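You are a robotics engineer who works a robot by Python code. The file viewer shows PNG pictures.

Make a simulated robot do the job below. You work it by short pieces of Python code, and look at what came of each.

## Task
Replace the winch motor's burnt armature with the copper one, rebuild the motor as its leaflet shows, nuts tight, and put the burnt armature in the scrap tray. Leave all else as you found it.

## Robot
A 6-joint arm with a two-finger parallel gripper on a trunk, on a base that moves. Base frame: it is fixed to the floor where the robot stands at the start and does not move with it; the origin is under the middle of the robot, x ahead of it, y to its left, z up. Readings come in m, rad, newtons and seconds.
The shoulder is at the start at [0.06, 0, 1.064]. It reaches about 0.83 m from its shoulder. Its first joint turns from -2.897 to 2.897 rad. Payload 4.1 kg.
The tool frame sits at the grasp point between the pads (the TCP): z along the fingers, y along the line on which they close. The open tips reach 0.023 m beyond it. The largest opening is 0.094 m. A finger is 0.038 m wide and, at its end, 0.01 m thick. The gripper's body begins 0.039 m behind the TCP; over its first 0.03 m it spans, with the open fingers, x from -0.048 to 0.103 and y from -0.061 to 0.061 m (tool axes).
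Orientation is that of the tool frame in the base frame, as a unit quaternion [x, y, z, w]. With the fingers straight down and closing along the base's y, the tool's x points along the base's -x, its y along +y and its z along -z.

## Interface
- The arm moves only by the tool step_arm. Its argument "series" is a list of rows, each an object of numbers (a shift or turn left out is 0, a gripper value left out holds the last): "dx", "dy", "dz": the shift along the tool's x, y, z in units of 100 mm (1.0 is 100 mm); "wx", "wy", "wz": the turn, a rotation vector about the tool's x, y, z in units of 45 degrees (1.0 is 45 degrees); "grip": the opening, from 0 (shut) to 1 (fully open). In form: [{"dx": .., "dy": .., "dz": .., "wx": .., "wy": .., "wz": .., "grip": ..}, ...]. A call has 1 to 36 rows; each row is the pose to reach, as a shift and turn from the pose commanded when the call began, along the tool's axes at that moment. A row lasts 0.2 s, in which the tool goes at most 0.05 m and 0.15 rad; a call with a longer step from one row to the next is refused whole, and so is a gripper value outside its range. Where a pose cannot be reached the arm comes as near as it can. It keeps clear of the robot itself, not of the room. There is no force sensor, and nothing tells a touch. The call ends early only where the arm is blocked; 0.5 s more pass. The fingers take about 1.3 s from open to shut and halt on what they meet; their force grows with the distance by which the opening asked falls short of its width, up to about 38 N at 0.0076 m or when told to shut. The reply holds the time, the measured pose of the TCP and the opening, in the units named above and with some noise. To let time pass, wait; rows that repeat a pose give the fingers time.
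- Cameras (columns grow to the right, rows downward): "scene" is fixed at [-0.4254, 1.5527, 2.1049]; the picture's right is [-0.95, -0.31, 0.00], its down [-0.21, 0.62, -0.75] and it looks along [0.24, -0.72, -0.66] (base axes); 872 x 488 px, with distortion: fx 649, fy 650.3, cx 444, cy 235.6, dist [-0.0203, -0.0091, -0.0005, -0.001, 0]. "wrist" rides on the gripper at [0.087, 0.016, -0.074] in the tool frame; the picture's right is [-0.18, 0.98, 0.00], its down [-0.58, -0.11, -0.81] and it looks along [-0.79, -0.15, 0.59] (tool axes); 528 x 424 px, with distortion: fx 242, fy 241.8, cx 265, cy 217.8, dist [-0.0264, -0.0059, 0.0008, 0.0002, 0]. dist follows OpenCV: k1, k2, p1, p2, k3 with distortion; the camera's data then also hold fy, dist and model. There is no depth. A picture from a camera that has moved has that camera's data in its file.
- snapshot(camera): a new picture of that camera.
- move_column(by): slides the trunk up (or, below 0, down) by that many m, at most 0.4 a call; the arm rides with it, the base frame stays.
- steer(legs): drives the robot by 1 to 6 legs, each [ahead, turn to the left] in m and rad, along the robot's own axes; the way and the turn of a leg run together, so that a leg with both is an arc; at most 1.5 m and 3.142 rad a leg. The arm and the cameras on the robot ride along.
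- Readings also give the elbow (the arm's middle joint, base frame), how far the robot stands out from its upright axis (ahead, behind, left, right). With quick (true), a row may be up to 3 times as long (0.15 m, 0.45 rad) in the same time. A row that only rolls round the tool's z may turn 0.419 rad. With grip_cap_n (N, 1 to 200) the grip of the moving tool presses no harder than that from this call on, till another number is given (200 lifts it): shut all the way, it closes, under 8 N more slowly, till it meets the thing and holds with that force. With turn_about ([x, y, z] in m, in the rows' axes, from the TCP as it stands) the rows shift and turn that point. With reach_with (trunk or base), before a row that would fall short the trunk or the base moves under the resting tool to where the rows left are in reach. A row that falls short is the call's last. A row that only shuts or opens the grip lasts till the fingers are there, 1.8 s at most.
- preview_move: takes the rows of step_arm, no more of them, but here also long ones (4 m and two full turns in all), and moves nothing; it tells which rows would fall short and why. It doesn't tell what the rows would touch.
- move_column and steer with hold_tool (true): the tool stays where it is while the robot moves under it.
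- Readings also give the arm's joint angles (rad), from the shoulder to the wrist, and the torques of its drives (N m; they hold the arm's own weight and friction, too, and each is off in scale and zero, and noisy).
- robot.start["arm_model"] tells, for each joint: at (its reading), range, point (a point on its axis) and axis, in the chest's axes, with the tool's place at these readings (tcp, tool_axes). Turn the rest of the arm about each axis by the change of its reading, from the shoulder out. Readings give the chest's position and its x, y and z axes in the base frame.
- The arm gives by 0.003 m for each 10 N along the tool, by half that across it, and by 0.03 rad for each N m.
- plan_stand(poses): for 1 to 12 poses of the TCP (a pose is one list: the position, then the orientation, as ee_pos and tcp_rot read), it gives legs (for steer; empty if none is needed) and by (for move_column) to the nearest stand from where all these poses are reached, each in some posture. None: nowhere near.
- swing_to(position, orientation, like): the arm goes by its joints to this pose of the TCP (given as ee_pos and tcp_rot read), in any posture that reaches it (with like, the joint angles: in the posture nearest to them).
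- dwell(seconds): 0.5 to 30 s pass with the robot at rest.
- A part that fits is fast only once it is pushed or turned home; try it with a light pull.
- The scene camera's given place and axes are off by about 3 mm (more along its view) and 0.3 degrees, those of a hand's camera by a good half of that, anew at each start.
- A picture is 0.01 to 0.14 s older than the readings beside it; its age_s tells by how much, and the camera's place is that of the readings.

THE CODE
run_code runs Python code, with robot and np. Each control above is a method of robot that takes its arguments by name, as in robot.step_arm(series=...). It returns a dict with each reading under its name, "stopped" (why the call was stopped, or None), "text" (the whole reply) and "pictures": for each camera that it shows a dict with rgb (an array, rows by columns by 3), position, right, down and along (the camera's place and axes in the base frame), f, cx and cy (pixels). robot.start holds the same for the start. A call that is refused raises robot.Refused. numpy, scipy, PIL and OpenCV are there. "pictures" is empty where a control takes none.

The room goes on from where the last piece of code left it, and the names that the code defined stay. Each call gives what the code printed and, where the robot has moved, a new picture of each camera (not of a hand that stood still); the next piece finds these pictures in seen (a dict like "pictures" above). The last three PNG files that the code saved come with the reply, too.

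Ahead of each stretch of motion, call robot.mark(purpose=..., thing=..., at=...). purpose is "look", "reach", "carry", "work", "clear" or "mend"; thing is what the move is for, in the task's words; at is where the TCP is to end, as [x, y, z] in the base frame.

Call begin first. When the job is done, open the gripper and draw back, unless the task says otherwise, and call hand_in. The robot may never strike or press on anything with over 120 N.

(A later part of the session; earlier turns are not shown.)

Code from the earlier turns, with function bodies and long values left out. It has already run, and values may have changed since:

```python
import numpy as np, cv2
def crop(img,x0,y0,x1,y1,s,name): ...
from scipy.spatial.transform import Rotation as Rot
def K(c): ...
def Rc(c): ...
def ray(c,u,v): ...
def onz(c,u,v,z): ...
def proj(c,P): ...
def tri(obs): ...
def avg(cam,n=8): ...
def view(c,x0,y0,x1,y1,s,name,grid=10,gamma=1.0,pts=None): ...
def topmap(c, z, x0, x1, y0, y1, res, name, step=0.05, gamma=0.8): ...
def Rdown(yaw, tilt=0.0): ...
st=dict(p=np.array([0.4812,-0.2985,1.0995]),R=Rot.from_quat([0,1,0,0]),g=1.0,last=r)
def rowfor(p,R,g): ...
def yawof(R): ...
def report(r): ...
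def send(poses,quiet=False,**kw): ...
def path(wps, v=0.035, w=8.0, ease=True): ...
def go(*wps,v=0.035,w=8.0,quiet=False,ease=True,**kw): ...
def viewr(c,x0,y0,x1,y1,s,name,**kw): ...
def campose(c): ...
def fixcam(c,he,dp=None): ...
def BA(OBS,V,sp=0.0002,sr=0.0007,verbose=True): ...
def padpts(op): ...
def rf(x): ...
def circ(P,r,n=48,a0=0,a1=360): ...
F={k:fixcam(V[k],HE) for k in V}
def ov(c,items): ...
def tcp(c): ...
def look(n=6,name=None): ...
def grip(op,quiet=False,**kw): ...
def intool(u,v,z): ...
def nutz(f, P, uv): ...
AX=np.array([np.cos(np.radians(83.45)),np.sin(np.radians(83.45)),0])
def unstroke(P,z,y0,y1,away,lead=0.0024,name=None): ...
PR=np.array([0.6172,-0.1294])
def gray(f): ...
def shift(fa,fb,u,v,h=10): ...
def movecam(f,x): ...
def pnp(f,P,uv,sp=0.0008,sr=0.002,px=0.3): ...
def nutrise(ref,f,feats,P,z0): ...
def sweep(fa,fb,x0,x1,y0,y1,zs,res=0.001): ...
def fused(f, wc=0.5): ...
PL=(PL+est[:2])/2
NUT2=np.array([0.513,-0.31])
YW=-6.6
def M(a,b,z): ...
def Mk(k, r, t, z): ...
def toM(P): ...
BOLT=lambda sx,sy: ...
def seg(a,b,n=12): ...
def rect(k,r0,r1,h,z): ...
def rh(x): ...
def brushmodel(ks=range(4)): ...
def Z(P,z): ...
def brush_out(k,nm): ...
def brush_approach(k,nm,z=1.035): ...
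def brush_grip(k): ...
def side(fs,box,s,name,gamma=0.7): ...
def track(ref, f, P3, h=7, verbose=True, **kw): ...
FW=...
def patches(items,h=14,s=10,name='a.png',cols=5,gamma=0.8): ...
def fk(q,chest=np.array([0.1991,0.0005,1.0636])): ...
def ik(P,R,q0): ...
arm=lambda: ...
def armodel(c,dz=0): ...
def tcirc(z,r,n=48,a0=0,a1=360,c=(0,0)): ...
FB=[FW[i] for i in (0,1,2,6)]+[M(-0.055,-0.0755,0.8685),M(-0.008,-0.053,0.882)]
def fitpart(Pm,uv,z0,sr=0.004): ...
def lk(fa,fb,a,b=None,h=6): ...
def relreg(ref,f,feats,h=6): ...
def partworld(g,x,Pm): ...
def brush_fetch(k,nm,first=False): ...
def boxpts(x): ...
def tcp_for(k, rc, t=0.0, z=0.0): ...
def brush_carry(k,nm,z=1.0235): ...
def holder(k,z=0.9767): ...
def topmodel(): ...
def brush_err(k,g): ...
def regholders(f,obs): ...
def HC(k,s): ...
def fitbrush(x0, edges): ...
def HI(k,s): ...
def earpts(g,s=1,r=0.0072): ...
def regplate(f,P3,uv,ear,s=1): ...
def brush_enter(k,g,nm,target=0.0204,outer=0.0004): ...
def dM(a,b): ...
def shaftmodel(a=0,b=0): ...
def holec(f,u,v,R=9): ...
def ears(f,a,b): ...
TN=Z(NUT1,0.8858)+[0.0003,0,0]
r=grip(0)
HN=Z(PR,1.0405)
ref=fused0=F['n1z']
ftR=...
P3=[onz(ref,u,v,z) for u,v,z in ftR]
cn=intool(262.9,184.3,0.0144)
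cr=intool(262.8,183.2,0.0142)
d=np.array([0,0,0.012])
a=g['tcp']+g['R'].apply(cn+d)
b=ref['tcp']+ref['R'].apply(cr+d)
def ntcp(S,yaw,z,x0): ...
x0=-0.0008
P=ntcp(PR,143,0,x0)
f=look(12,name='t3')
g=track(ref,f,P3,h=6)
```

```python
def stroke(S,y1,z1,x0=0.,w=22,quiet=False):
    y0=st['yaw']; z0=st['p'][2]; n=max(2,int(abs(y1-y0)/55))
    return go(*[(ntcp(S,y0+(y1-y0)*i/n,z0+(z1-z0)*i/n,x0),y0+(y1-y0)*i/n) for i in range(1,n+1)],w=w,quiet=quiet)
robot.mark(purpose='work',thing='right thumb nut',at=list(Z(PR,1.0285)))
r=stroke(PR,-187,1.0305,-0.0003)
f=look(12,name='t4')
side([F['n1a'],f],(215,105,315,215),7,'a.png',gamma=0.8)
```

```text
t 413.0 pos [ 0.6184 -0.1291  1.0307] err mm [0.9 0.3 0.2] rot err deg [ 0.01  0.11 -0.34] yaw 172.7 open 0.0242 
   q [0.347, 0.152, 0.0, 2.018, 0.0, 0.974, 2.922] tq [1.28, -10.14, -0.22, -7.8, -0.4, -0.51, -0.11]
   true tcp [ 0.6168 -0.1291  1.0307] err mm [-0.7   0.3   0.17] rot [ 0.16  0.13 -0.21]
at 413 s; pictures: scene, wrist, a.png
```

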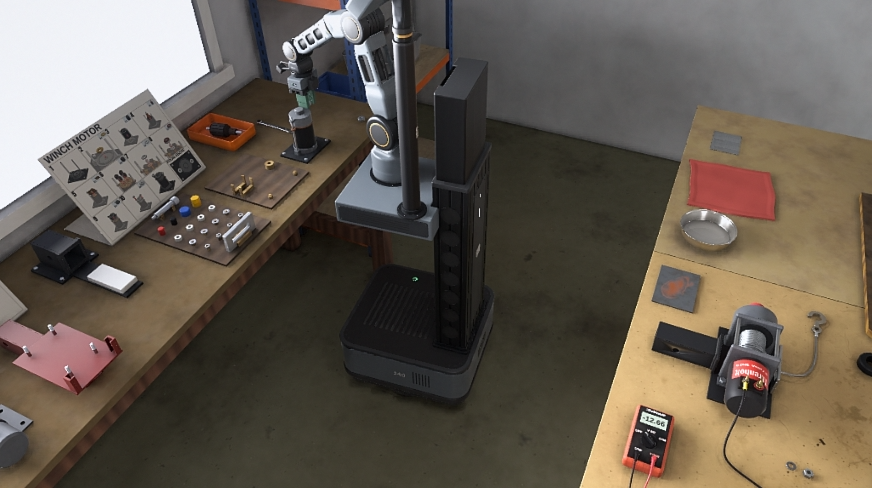

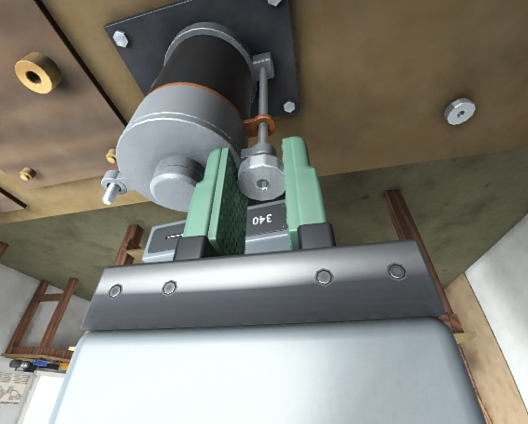

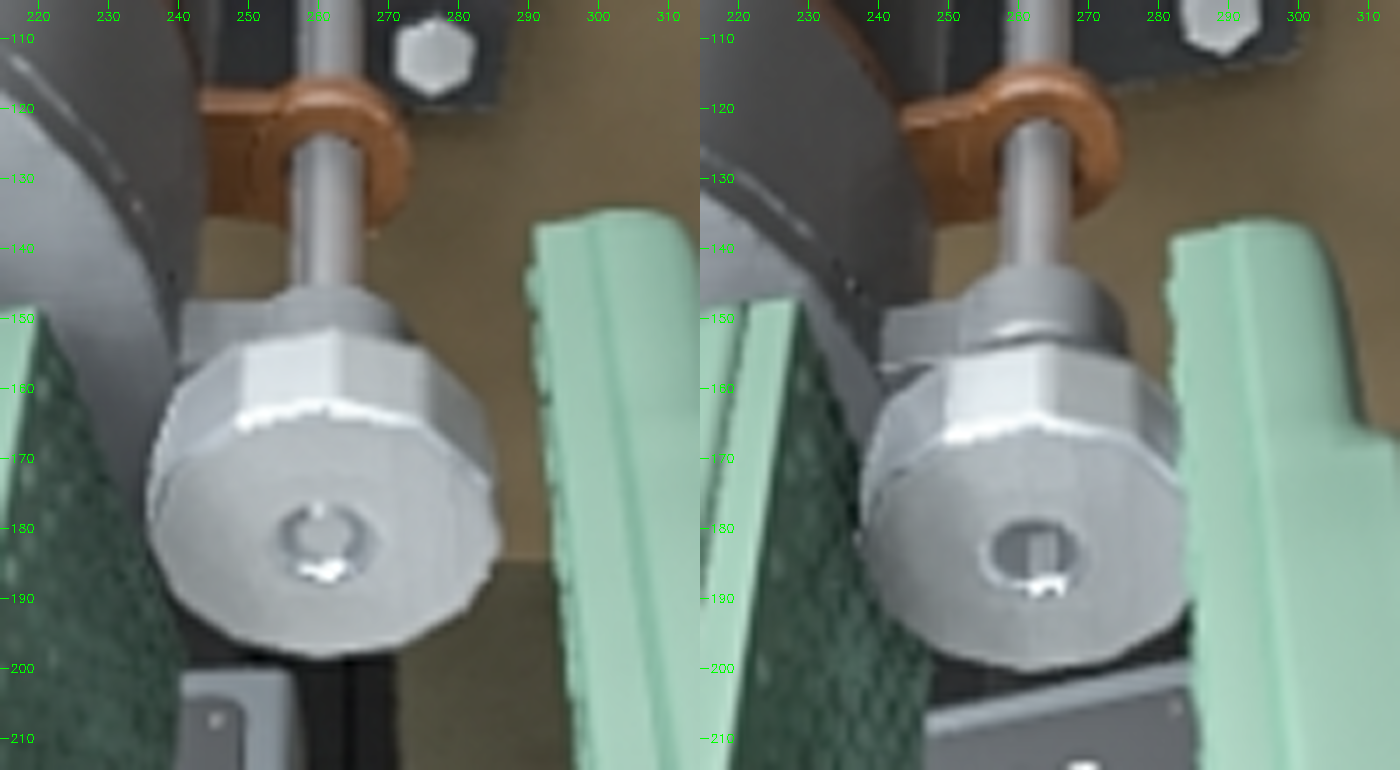

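```python
def restroke(S,z,y0,y1,away,lead=0.0013,name=None):
    grip(0.030,quiet=True)
    go((Z(S,z)+Z(away,0),y0),w=22,quiet=True)
    r=send([(Z(S,z),st['R'],st['g']),(Z(S,z),st['R'],0)],quiet=True)
    print('grip',r['opening'],r['ee_pos'],r['joint torques'])
    if y1 is not None:
        r=go((Z(S,z-lead),y1),w=22)
    return look(10,name=name)
SR=np.array(PR[:2])+[-0.0002,0.00025]; awR=-0.0005*np.array(AX[:2])
f=restroke(SR,1.0312,143,-187,awR,name='t5')
side([F['n1a'],F['t4'],f],(225,105,305,205),7,'a.png',gamma=0.8)
```

```text
grip 0.0241 [0.6167, -0.1295, 1.0316] [1.3, -10.14, -0.5, -6.54, -0.35, 0.09, -0.16]
t 423.0 pos [ 0.6166 -0.1299  1.0309] err mm [-0.4 -0.8  1. ] rot err deg [-0.13 -0.22 -0.34] yaw 172.7 open 0.0239 
   q [0.347, 0.147, 0.0, 2.023, 0.0, 0.969, 2.922] tq [0.08, -8.79, -0.36, -6.22, 0.02, 0.02, -0.09]
   true tcp [ 0.6171 -0.1297  1.0313] err mm [ 0.05 -0.58  1.38] rot [ 0.04 -0.23 -0.19]
at 423 s; pictures: scene, wrist, a.png
```

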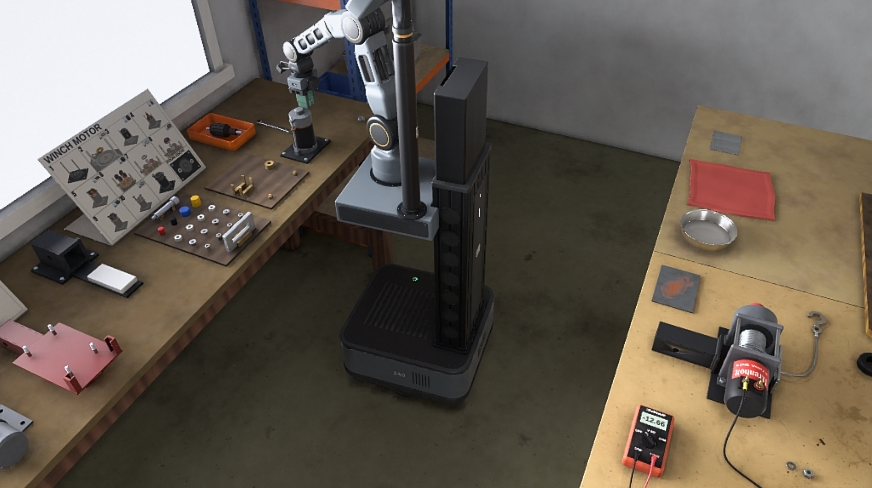

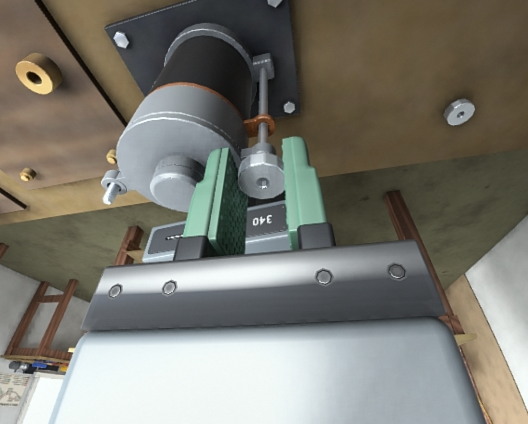

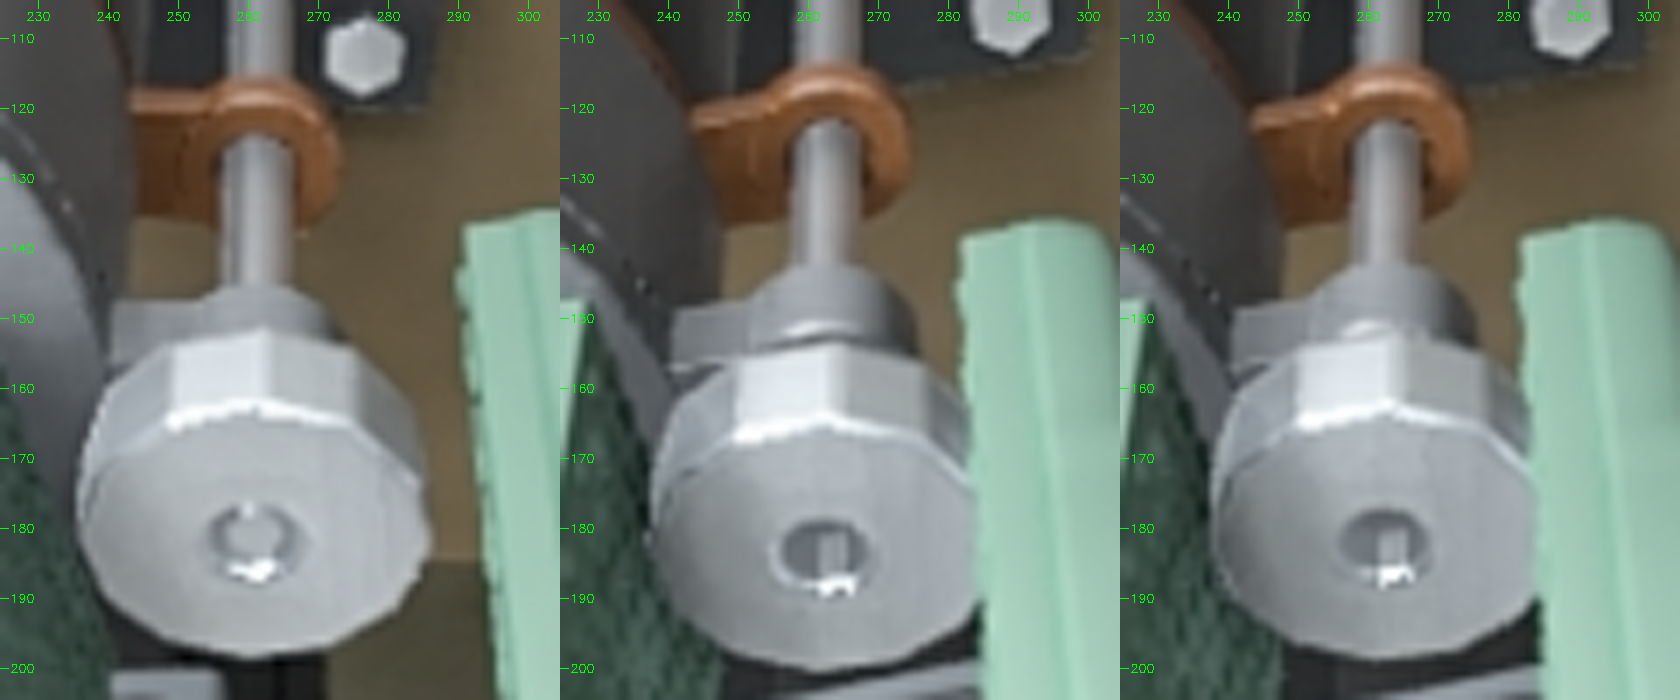

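```python
f=restroke(SR,1.0305,143,-187,awR,name='t6')
f=restroke(SR,1.0296,143,-187,awR,name='t7')
side([F['n1a'],F['t6'],f],(225,105,305,205),7,'a.png',gamma=0.8)
```

```text
grip 0.0241 [0.6177, -0.1296, 1.0305] [0.64, -9.96, -0.67, -6.65, -0.11, 0.01, -0.18]
t 433.0 pos [ 0.6175 -0.1294  1.0285] err mm [ 0.5 -0.3 -0.7] rot err deg [-0.12 -0.11 -0.22] yaw 172.8 open 0.0241 
   q [0.347, 0.15, 0.0, 2.023, -0.002, 0.967, 2.923] tq [1.26, -10.13, -0.55, -6.08, -0.08, 0.32, -0.11]
   true tcp [ 0.6158 -0.13    1.0303] err mm [-1.2  -0.88  1.09] rot [-0.04 -0.06 -0.32]
grip 0.0242 [0.6171, -0.1287, 1.0298] [1.0, -9.91, -0.32, -6.62, -0.15, 0.01, -0.22]
t 442.8 pos [ 0.617  -0.1289  1.0287] err mm [0.  0.3 0.4] rot err deg [ 0.01  0.11 -0.22] yaw 172.8 open 0.0242 
   q [0.347, 0.154, 0.0, 2.021, 0.0, 0.969, 2.922] tq [0.24, -9.64, -0.53, -6.53, -0.09, 0.06, -0.1]
   true tcp [ 0.6167 -0.1294  1.0287] err mm [-0.31 -0.24  0.41] rot [ 0.12  0.11 -0.35]
at 443 s; pictures: scene, wrist, a.png
```

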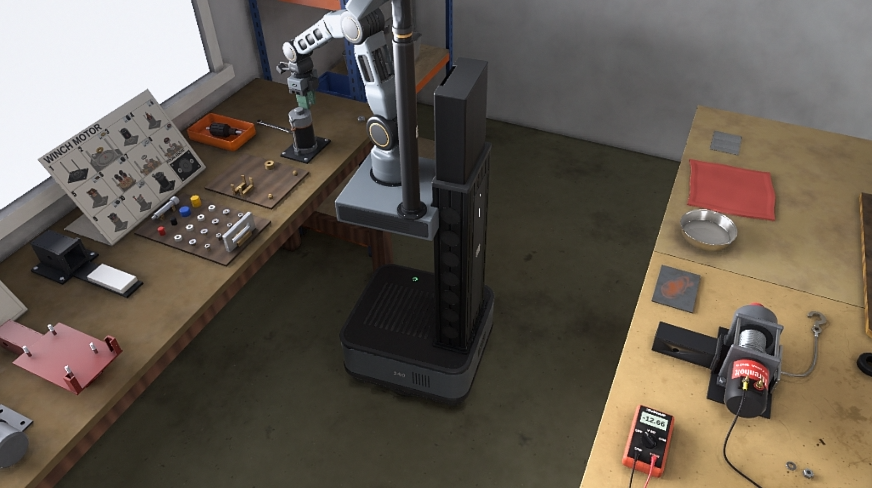

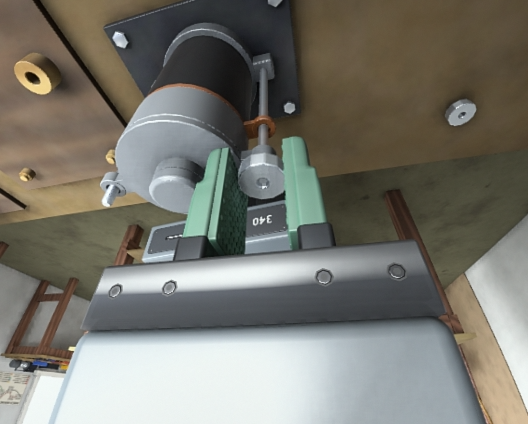

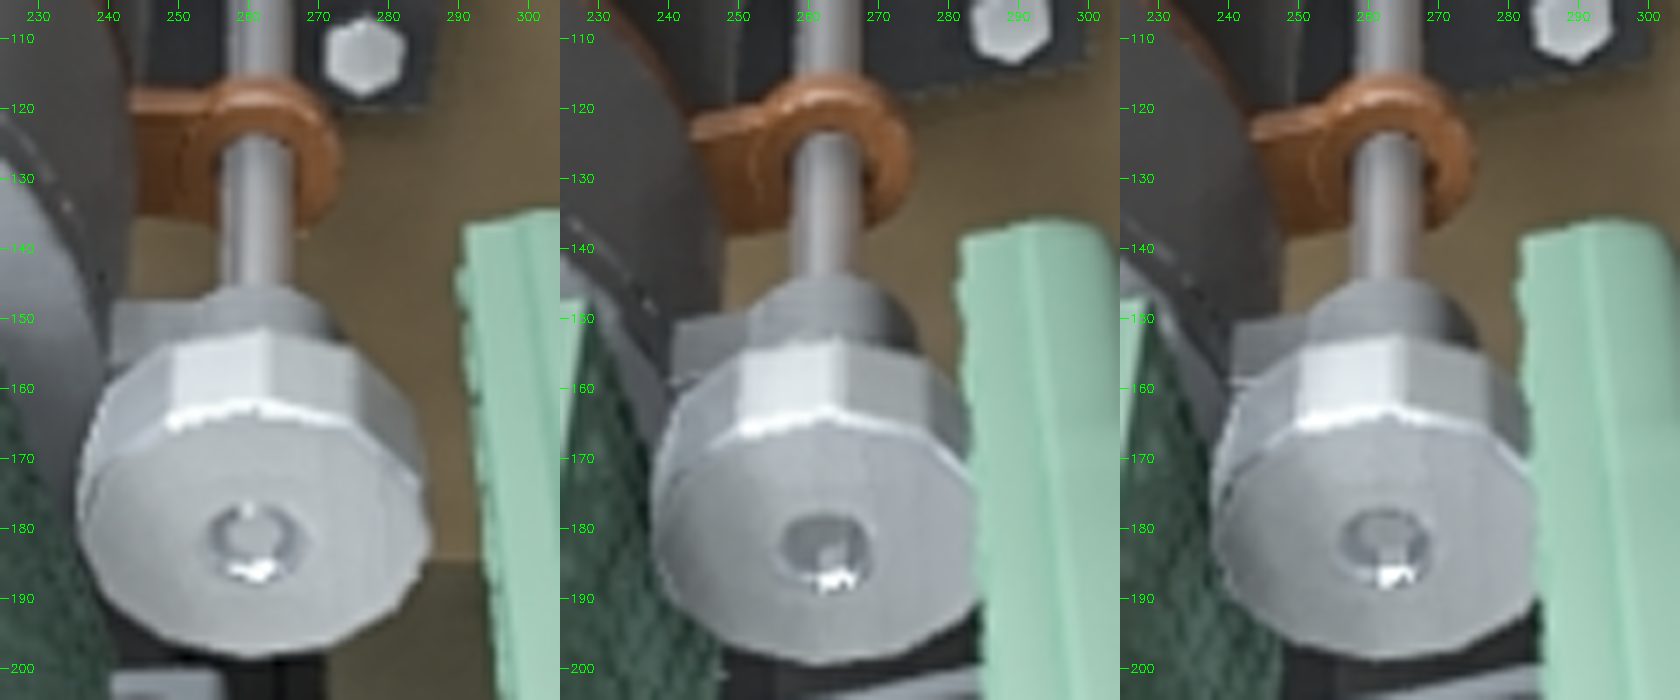

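```python
def tighten(S,yend,step=66,lim=0.28,lead=0.0011):
    out=None
    while st['yaw']>yend+1:
        y=max(yend,st['yaw']-step); z=st['p'][2]-lead*(st['yaw']-y)/330
        r=go((Z(S,z),y),w=22,ease=False,quiet=True)
        e=np.degrees((Rot.from_quat(r['tcp_rot'])*st['R'].inv()).as_rotvec())[2]
        print('yaw',round(y,1),'err %.2f'%e,'tq',r['joint torques'],'open',r['opening'],'z',r['ee_pos'][2],r['stopped'])
        if r['stopped'] or abs(r['joint torques'][6]+0.15)>lim: return True
    return False
f=restroke(SR,1.0288,143,None,awR,name='t8')
done=tighten(SR,-187,step=110)
f=look(10,name='t9'); print(done)
side([F['n1a'],F['t8'],f],(225,105,305,205),7,'a.png',gamma=0.8)
```

```text
grip 0.0239 [0.6178, -0.1293, 1.0281] [1.07, -10.06, -0.29, -6.62, -0.12, -0.07, -0.12]
   true tcp [ 0.6164 -0.1301  1.0294] err mm [-0.55 -0.98  0.61] rot [0.18 0.19 0.06]
yaw 33.0 err -0.01 tq [0.43, -9.81, -0.43, -6.78, 0.08, 0.06, -0.13] open 0.0239 z 1.0282 None
yaw -77.0 err 0.24 tq [0.18, -10.21, -0.49, -6.64, 0.27, -0.12, -0.06] open 0.0239 z 1.0279 None
yaw -187 err 0.93 tq [1.24, -10.52, -0.5, -6.55, 0.29, -0.04, 0.32] open 0.024 z 1.0278 None
   true tcp [ 0.6165 -0.1285  1.0278] err mm [-0.5   0.7   0.11] rot [0.24 0.21 0.89]
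True
at 453 s; pictures: scene, wrist, a.png
```

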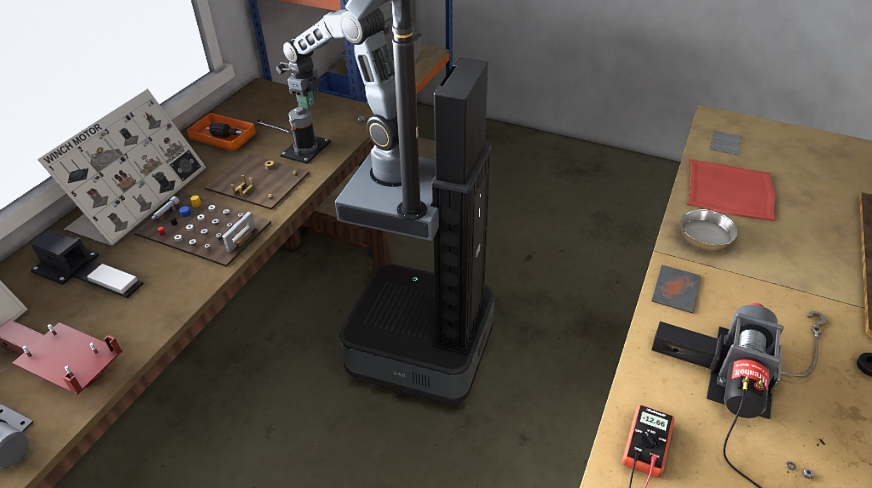

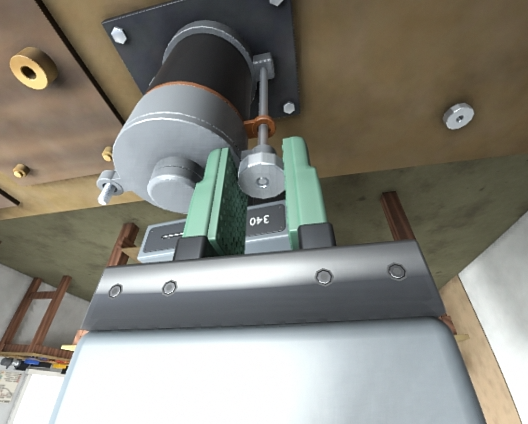

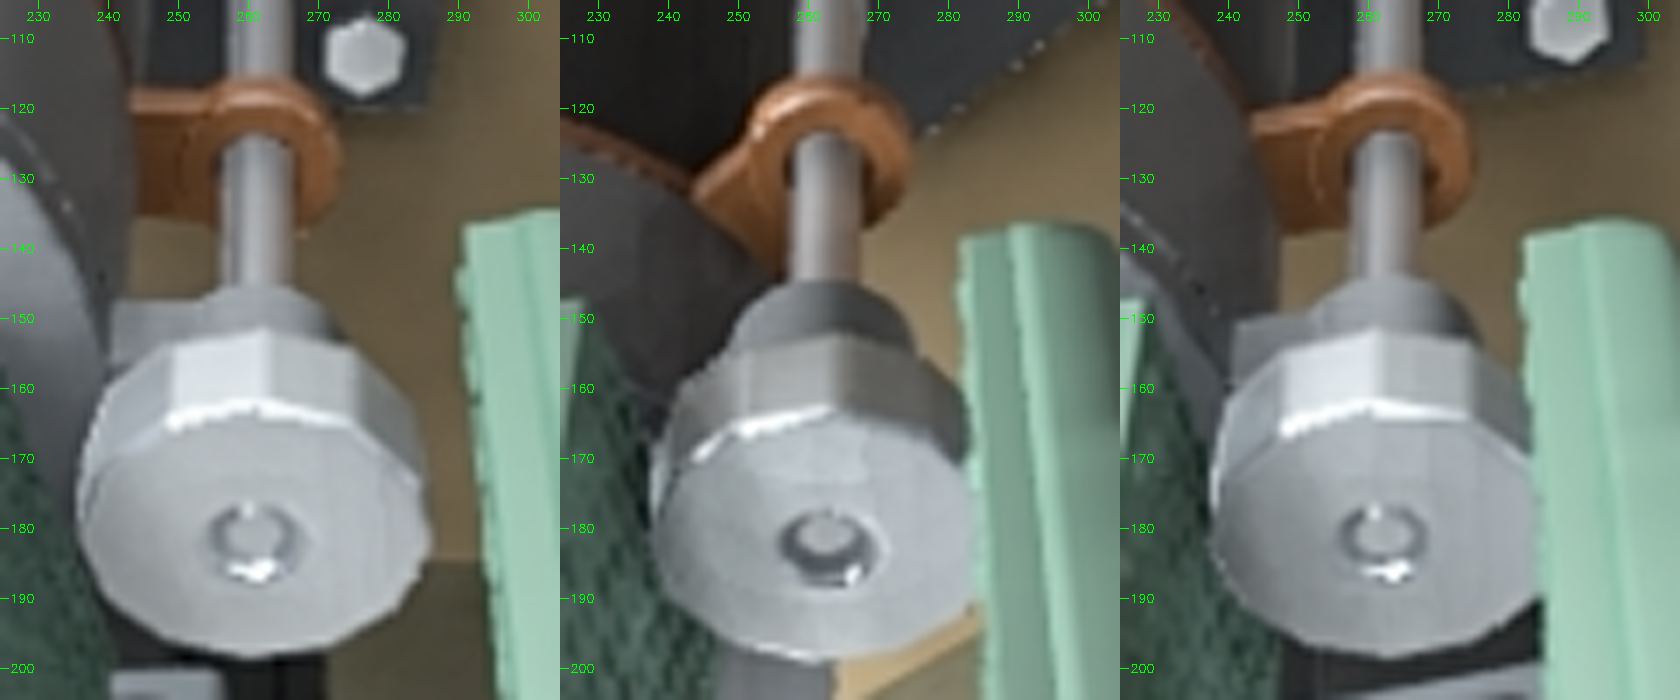

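```python
f=restroke(SR,1.0282,-122,None,awR,name='t10')
ims=[f]
for y in (-129,-136):
    r=go((st['p'],y),w=7,ease=False)
    ims.append(look(8))
side(ims,(228,130,298,205),8,'a.png',gamma=0.8)
```

```text
grip 0.0241 [0.6172, -0.1297, 1.0278] [0.62, -10.3, -0.47, -6.56, 0.1, -0.05, -0.17]
   true tcp [ 0.6174 -0.1302  1.0285] err mm [ 0.37 -1.08  0.32] rot [-0.13  0.25  0.3 ]
t 458.2 pos [ 0.6172 -0.1295  1.0277] err mm [ 0.2 -0.4 -0.5] rot err deg [-0.15  0.31  0.95] yaw -128.0 open 0.0242 
   q [0.347, 0.155, 0.0, 2.023, -0.003, 0.969, 1.892] tq [0.36, -10.02, -0.55, -6.62, 0.18, -0.14, 0.3]
   true tcp [ 0.6173 -0.1306  1.0277] err mm [ 0.31 -1.42 -0.51] rot [-0.03  0.39  0.94]
t 458.9 pos [ 0.6173 -0.1294  1.0277] err mm [ 0.3 -0.3 -0.5] rot err deg [-0.13  0.32  0.56] yaw -135.4 open 0.0245 
   q [0.347, 0.155, 0.0, 2.023, -0.003, 0.969, 2.019] tq [0.36, -10.01, -0.32, -7.05, 0.27, 0.01, 0.2]
   true tcp [ 0.6172 -0.129   1.0283] err mm [0.22 0.17 0.08] rot [-0.07  0.33  0.57]
at 459 s; pictures: scene, wrist, a.png
```

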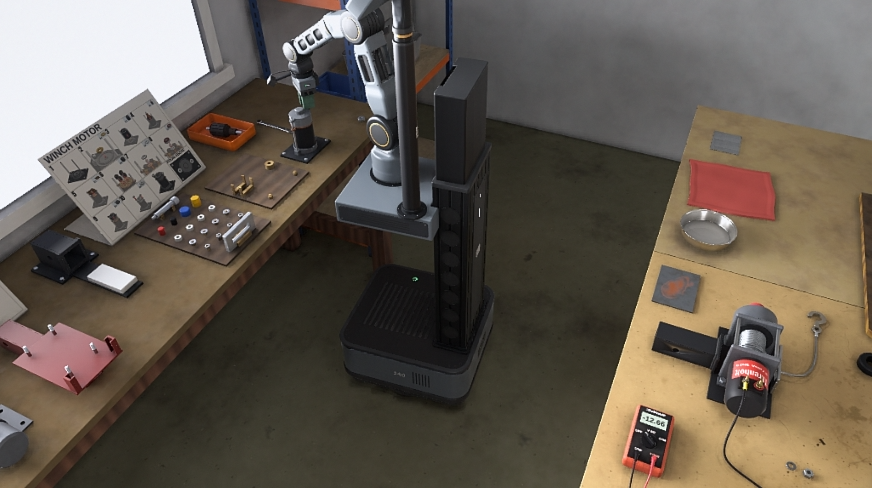

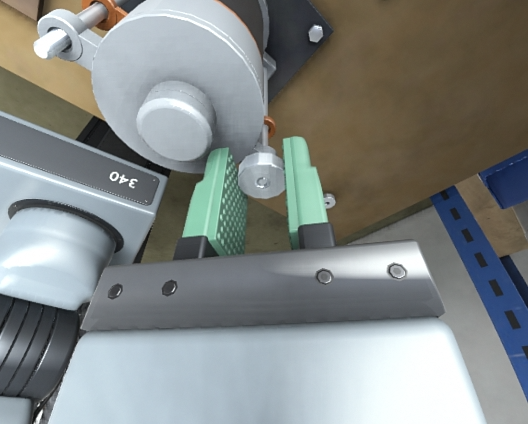

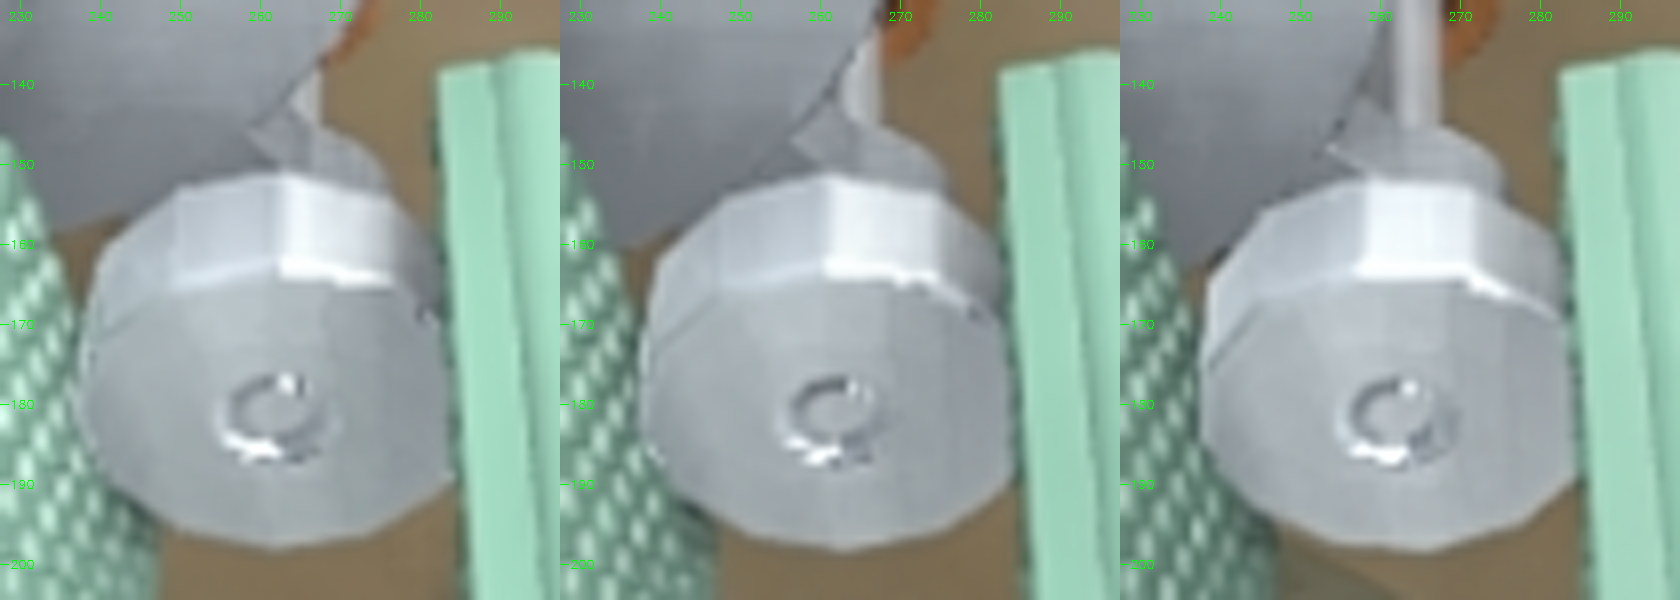

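```python
side([F['n1a'],F['t7'],F['t9']],(248,168,276,194),19,'a.png',gamma=1.2)
side([F['n1b'],F['t10'],ims[1]],(248,168,276,194),19,'b.png',gamma=1.2)
```

```text
at 459 s; pictures: a.png, b.png
```

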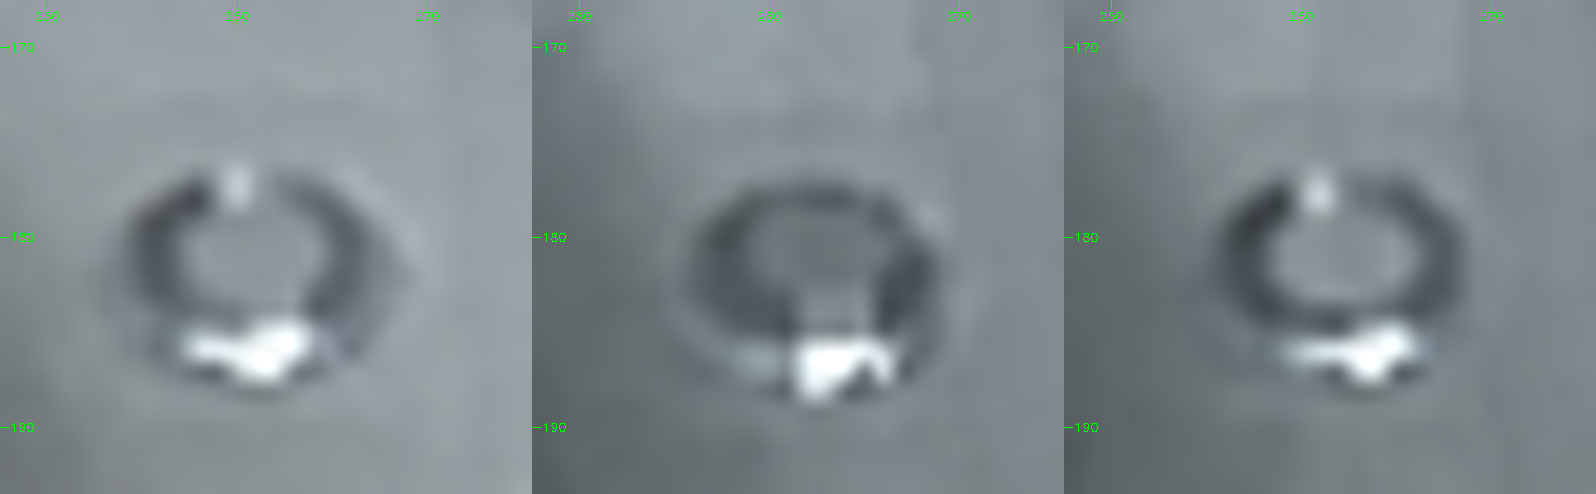

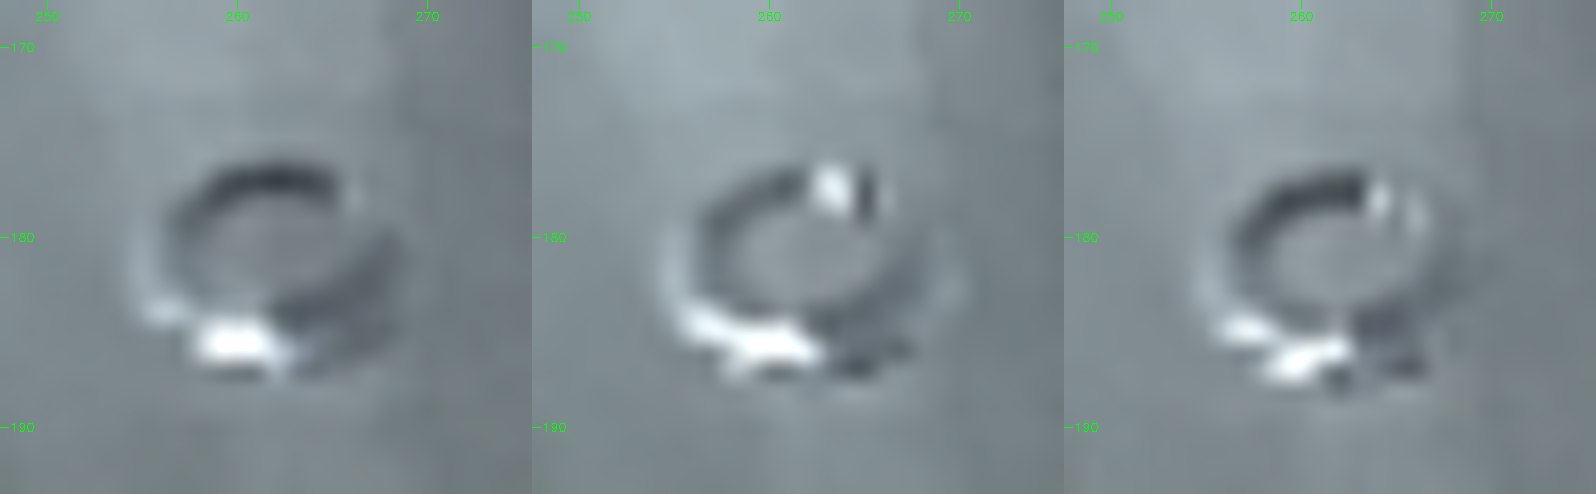

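```python
P=st['p'].copy()
robot.mark(purpose='clear',thing='right thumb nut',at=list(Z(P,1.055)))
grip(0.030,quiet=True)
TN=Z(NUT2,0.8858)+[0.0002,0,0]
robot.mark(purpose='reach',thing='left thumb nut',at=list(TN))
go((Z(P,1.052),-136),(Z(0.65*P+0.35*TN,1.058),-112,0,0.035),(Z(TN,0.98),-78),(Z(TN,0.91),-66.5),quiet=True)
go((TN,),v=0.008)
f=look(12,name='v0')
side([F['t0'],f],(215,125,315,215),7,'a.png',gamma=1.0)
```

```text
t 464.0 pos [ 0.5127 -0.3085  0.8865] err mm [-0.5  1.5  0.7] rot err deg [-0.16 -0.03  0.01] yaw -66.5 open 0.0348 
   q [0.885, 0.497, 0.0, 2.046, 0.0, 0.597, 0.276] tq [0.32, -13.15, -0.27, -5.06, 0.06, -0.03, -0.18]
   true tcp [ 0.5134 -0.3109  0.8869] err mm [ 0.22 -0.89  1.13] rot [-0.09  0.02  0.11]
at 464 s; pictures: scene, wrist, a.png
```

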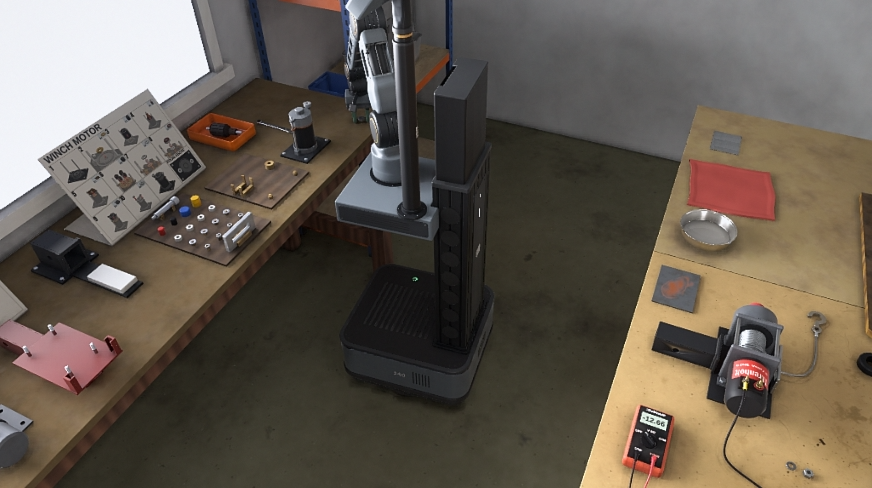

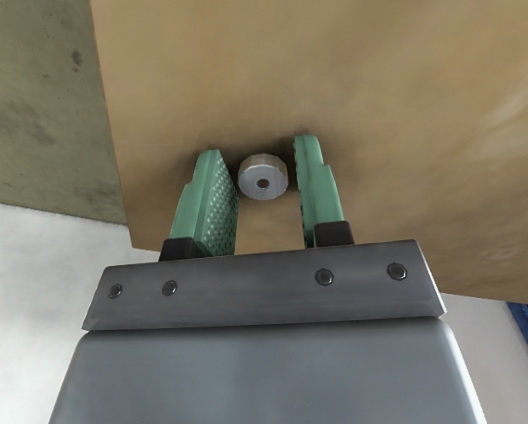

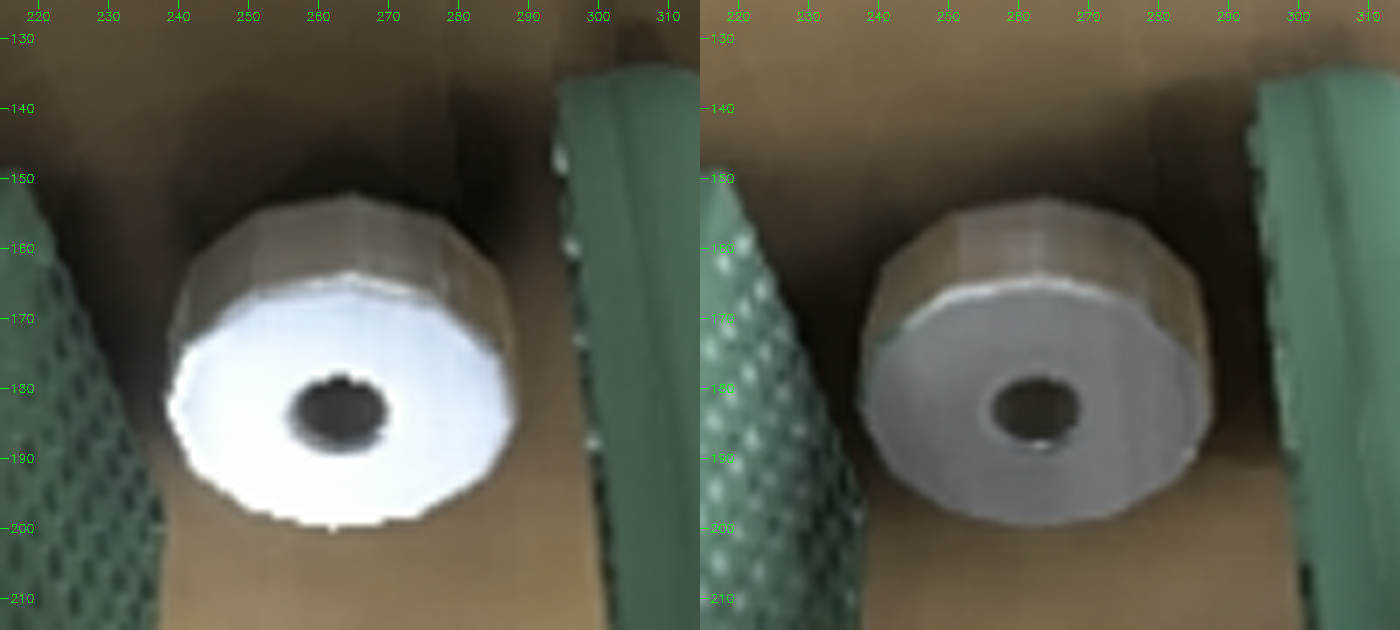

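```python
r=grip(0)
f=look(8,name='v1')
assert 0.022<r['opening']<0.027
HN=Z(PL,1.0405)
robot.mark(purpose='carry',thing='left thumb nut',at=list(Z(PL,1.033)))
go((Z(TN,0.92),-65),(Z(0.9*TN+0.1*HN,1.02),-48),(Z(0.5*TN+0.5*HN,1.072),-28),(Z(HN,1.068),-9),(Z(HN,1.055),YW),quiet=True)
go((HN,),v=0.007)
f=look(12,name='v2'); F['v2']=f=fused(f)
side([F['t2'],f],(225,95,305,205),8,'a.png',gamma=0.9)
```

```text
t 464.7 pos [ 0.5127 -0.3086  0.8863] err mm [-0.5  1.4  0.5] rot err deg [-0.06 -0.1   0.01] yaw -66.5 open 0.0241 
   q [0.885, 0.497, 0.0, 2.046, 0.002, 0.597, 0.274] tq [0.2, -13.02, -0.65, -5.15, 0.03, -0.04, -0.14]
   true tcp [ 0.5134 -0.311   0.8867] err mm [ 0.23 -1.    0.94] rot [-0.1   0.01  0.11]
t 469.0 pos [ 0.6275 -0.0368  1.0414] err mm [-0.6 -0.9  0.9] rot err deg [0.01 0.23 0.06] yaw -6.5 open 0.0241 
   q [0.098, 0.106, 0.0, 2.04, -0.002, 0.998, 0.019] tq [0.05, -9.48, -0.59, -6.76, 0.05, -0.06, -0.11]
   true tcp [ 0.6274 -0.0361  1.0405] err mm [-0.72 -0.26  0.01] rot [-0.25  0.21  0.05]
at 469 s; pictures: scene, wrist, a.png
```

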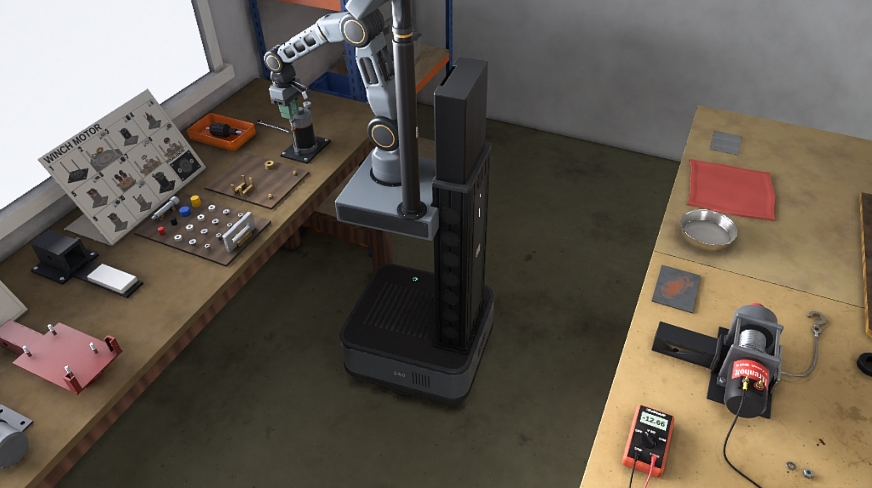

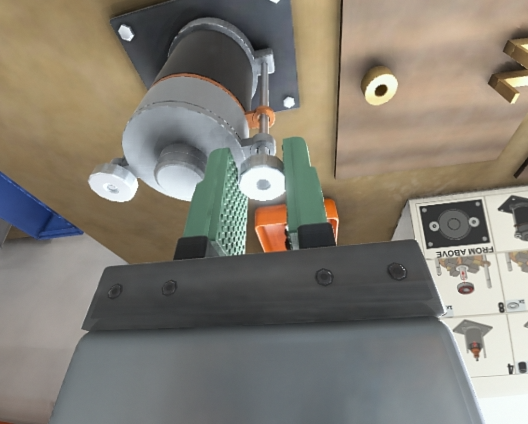

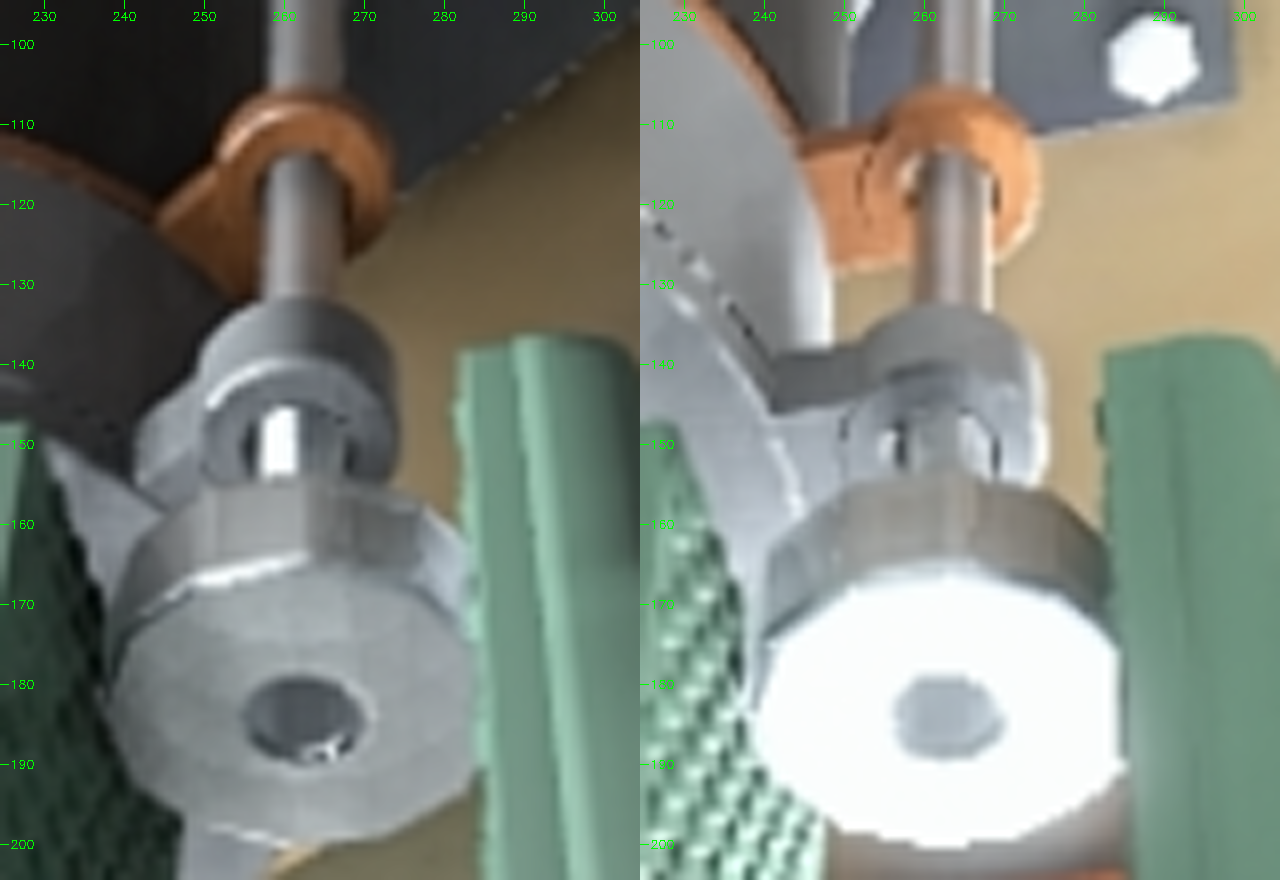

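```python
g=track(F['w0'],f,[FB[0],FB[3],FB[4],FW[7],FW[8]])
print(toM(g['tcp']+g['R'].apply(intool(263.0,184.1,0.0135)))*1000)
P=st['p']+dM(0.0,0.4)
go((Z(P,1.0395),),(Z(P,1.0315),),v=0.002)
f=look(12,name='v3')
side([F['t3'],f],(225,105,305,205),8,'a.png',gamma=0.9)
```

```text
reg tcp(M) mm [  -0.03   47.09 1041.65] cmd [   0.02   47.09 1040.5 ] rot [-0.3   0.09  0.03] res [ 1.1  1.1  0.1  1.7 56.2]
[   0.722    46.8611 1028.1455]
t 470.4 pos [ 0.6275 -0.0352  1.0317] err mm [-0.6  0.3  0.2] rot err deg [0.02 0.34 0.06] yaw -6.5 open 0.0241 
   q [0.098, 0.12, 0.0, 2.054, -0.002, 0.972, 0.019] tq [0.34, -8.92, -0.3, -6.74, -0.05, -0.07, -0.07]
   true tcp [ 0.6281 -0.0346  1.0313] err mm [-0.06  0.87 -0.25] rot [-0.08  0.19 -0.02]
at 470 s; pictures: scene, wrist, a.png
```

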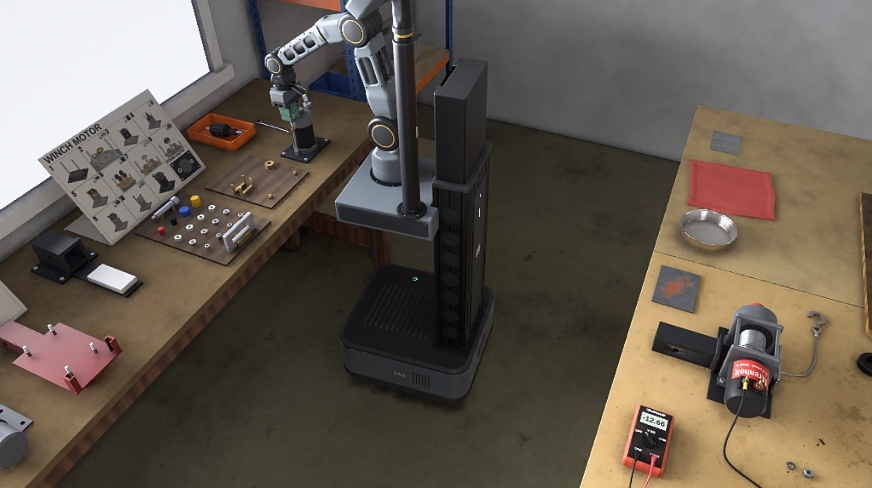

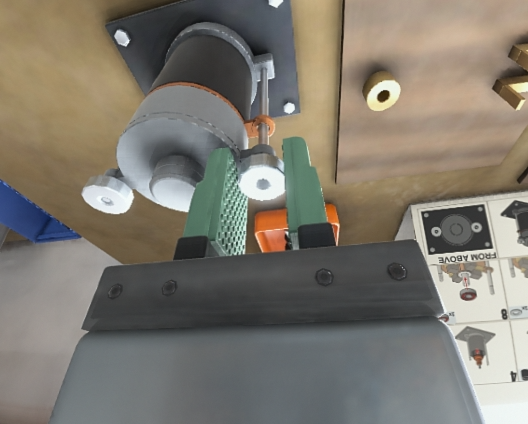

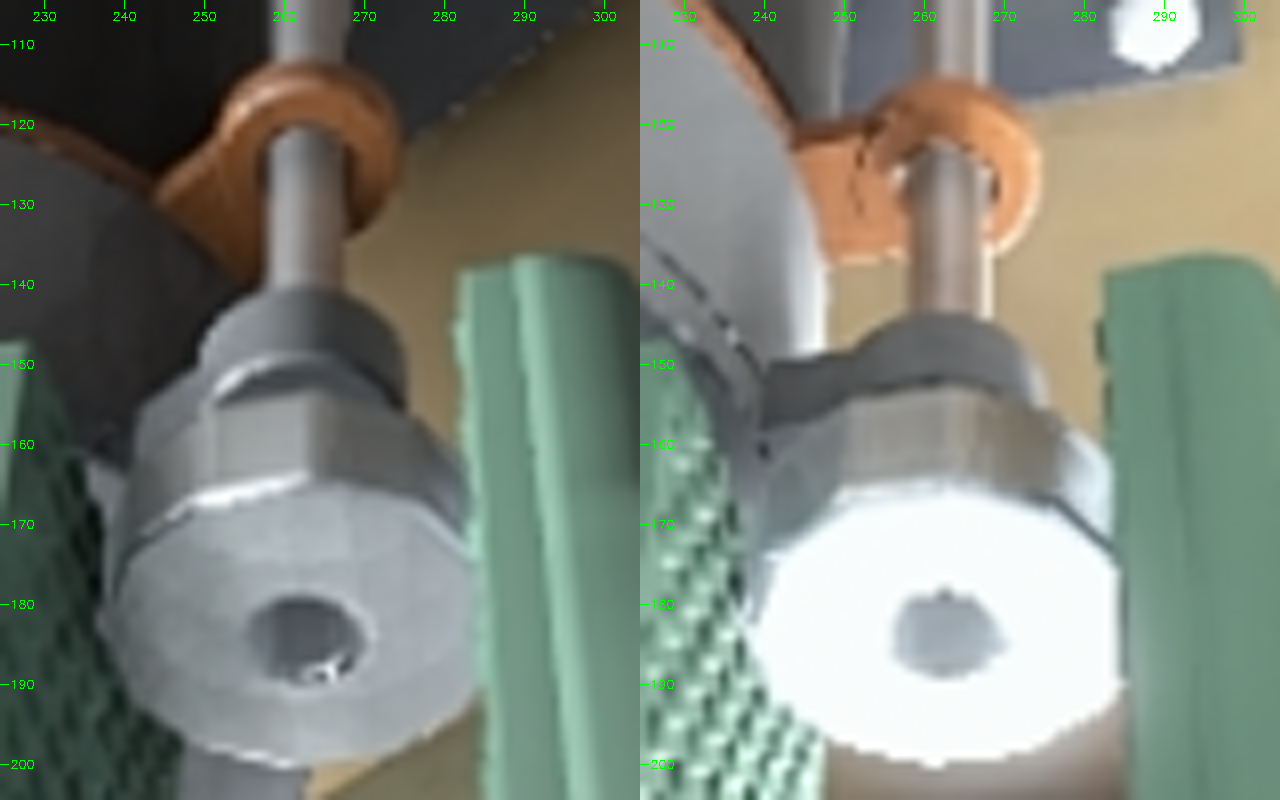

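```python
SLf=np.array(PL[:2])+[0.0,0.0002]; awL=0.0005*np.array(AX[:2])
robot.mark(purpose='work',thing='left thumb nut',at=list(Z(PL,1.0285)))
r=stroke(SLf,-172,1.0300,-0.0002)
f=look(12,name='v4')
side([F['l0'],f,F['t4']],(225,105,305,205),7,'a.png',gamma=0.9)
```

```text
t 472.6 pos [ 0.6275 -0.0353  1.0313] err mm [-0.8  0.3  1.3] rot err deg [0.   0.   0.02] yaw -172.0 open 0.0241 
   q [0.098, 0.119, 0.0, 2.059, 0.003, 0.963, 2.901] tq [-0.31, -8.79, -0.52, -7.02, 0.19, -0.57, -0.11]
   true tcp [ 0.6278 -0.0368  1.0325] err mm [-0.48 -1.14  2.53] rot [ 0.17 -0.12  0.11]
at 473 s; pictures: scene, wrist, a.png
```

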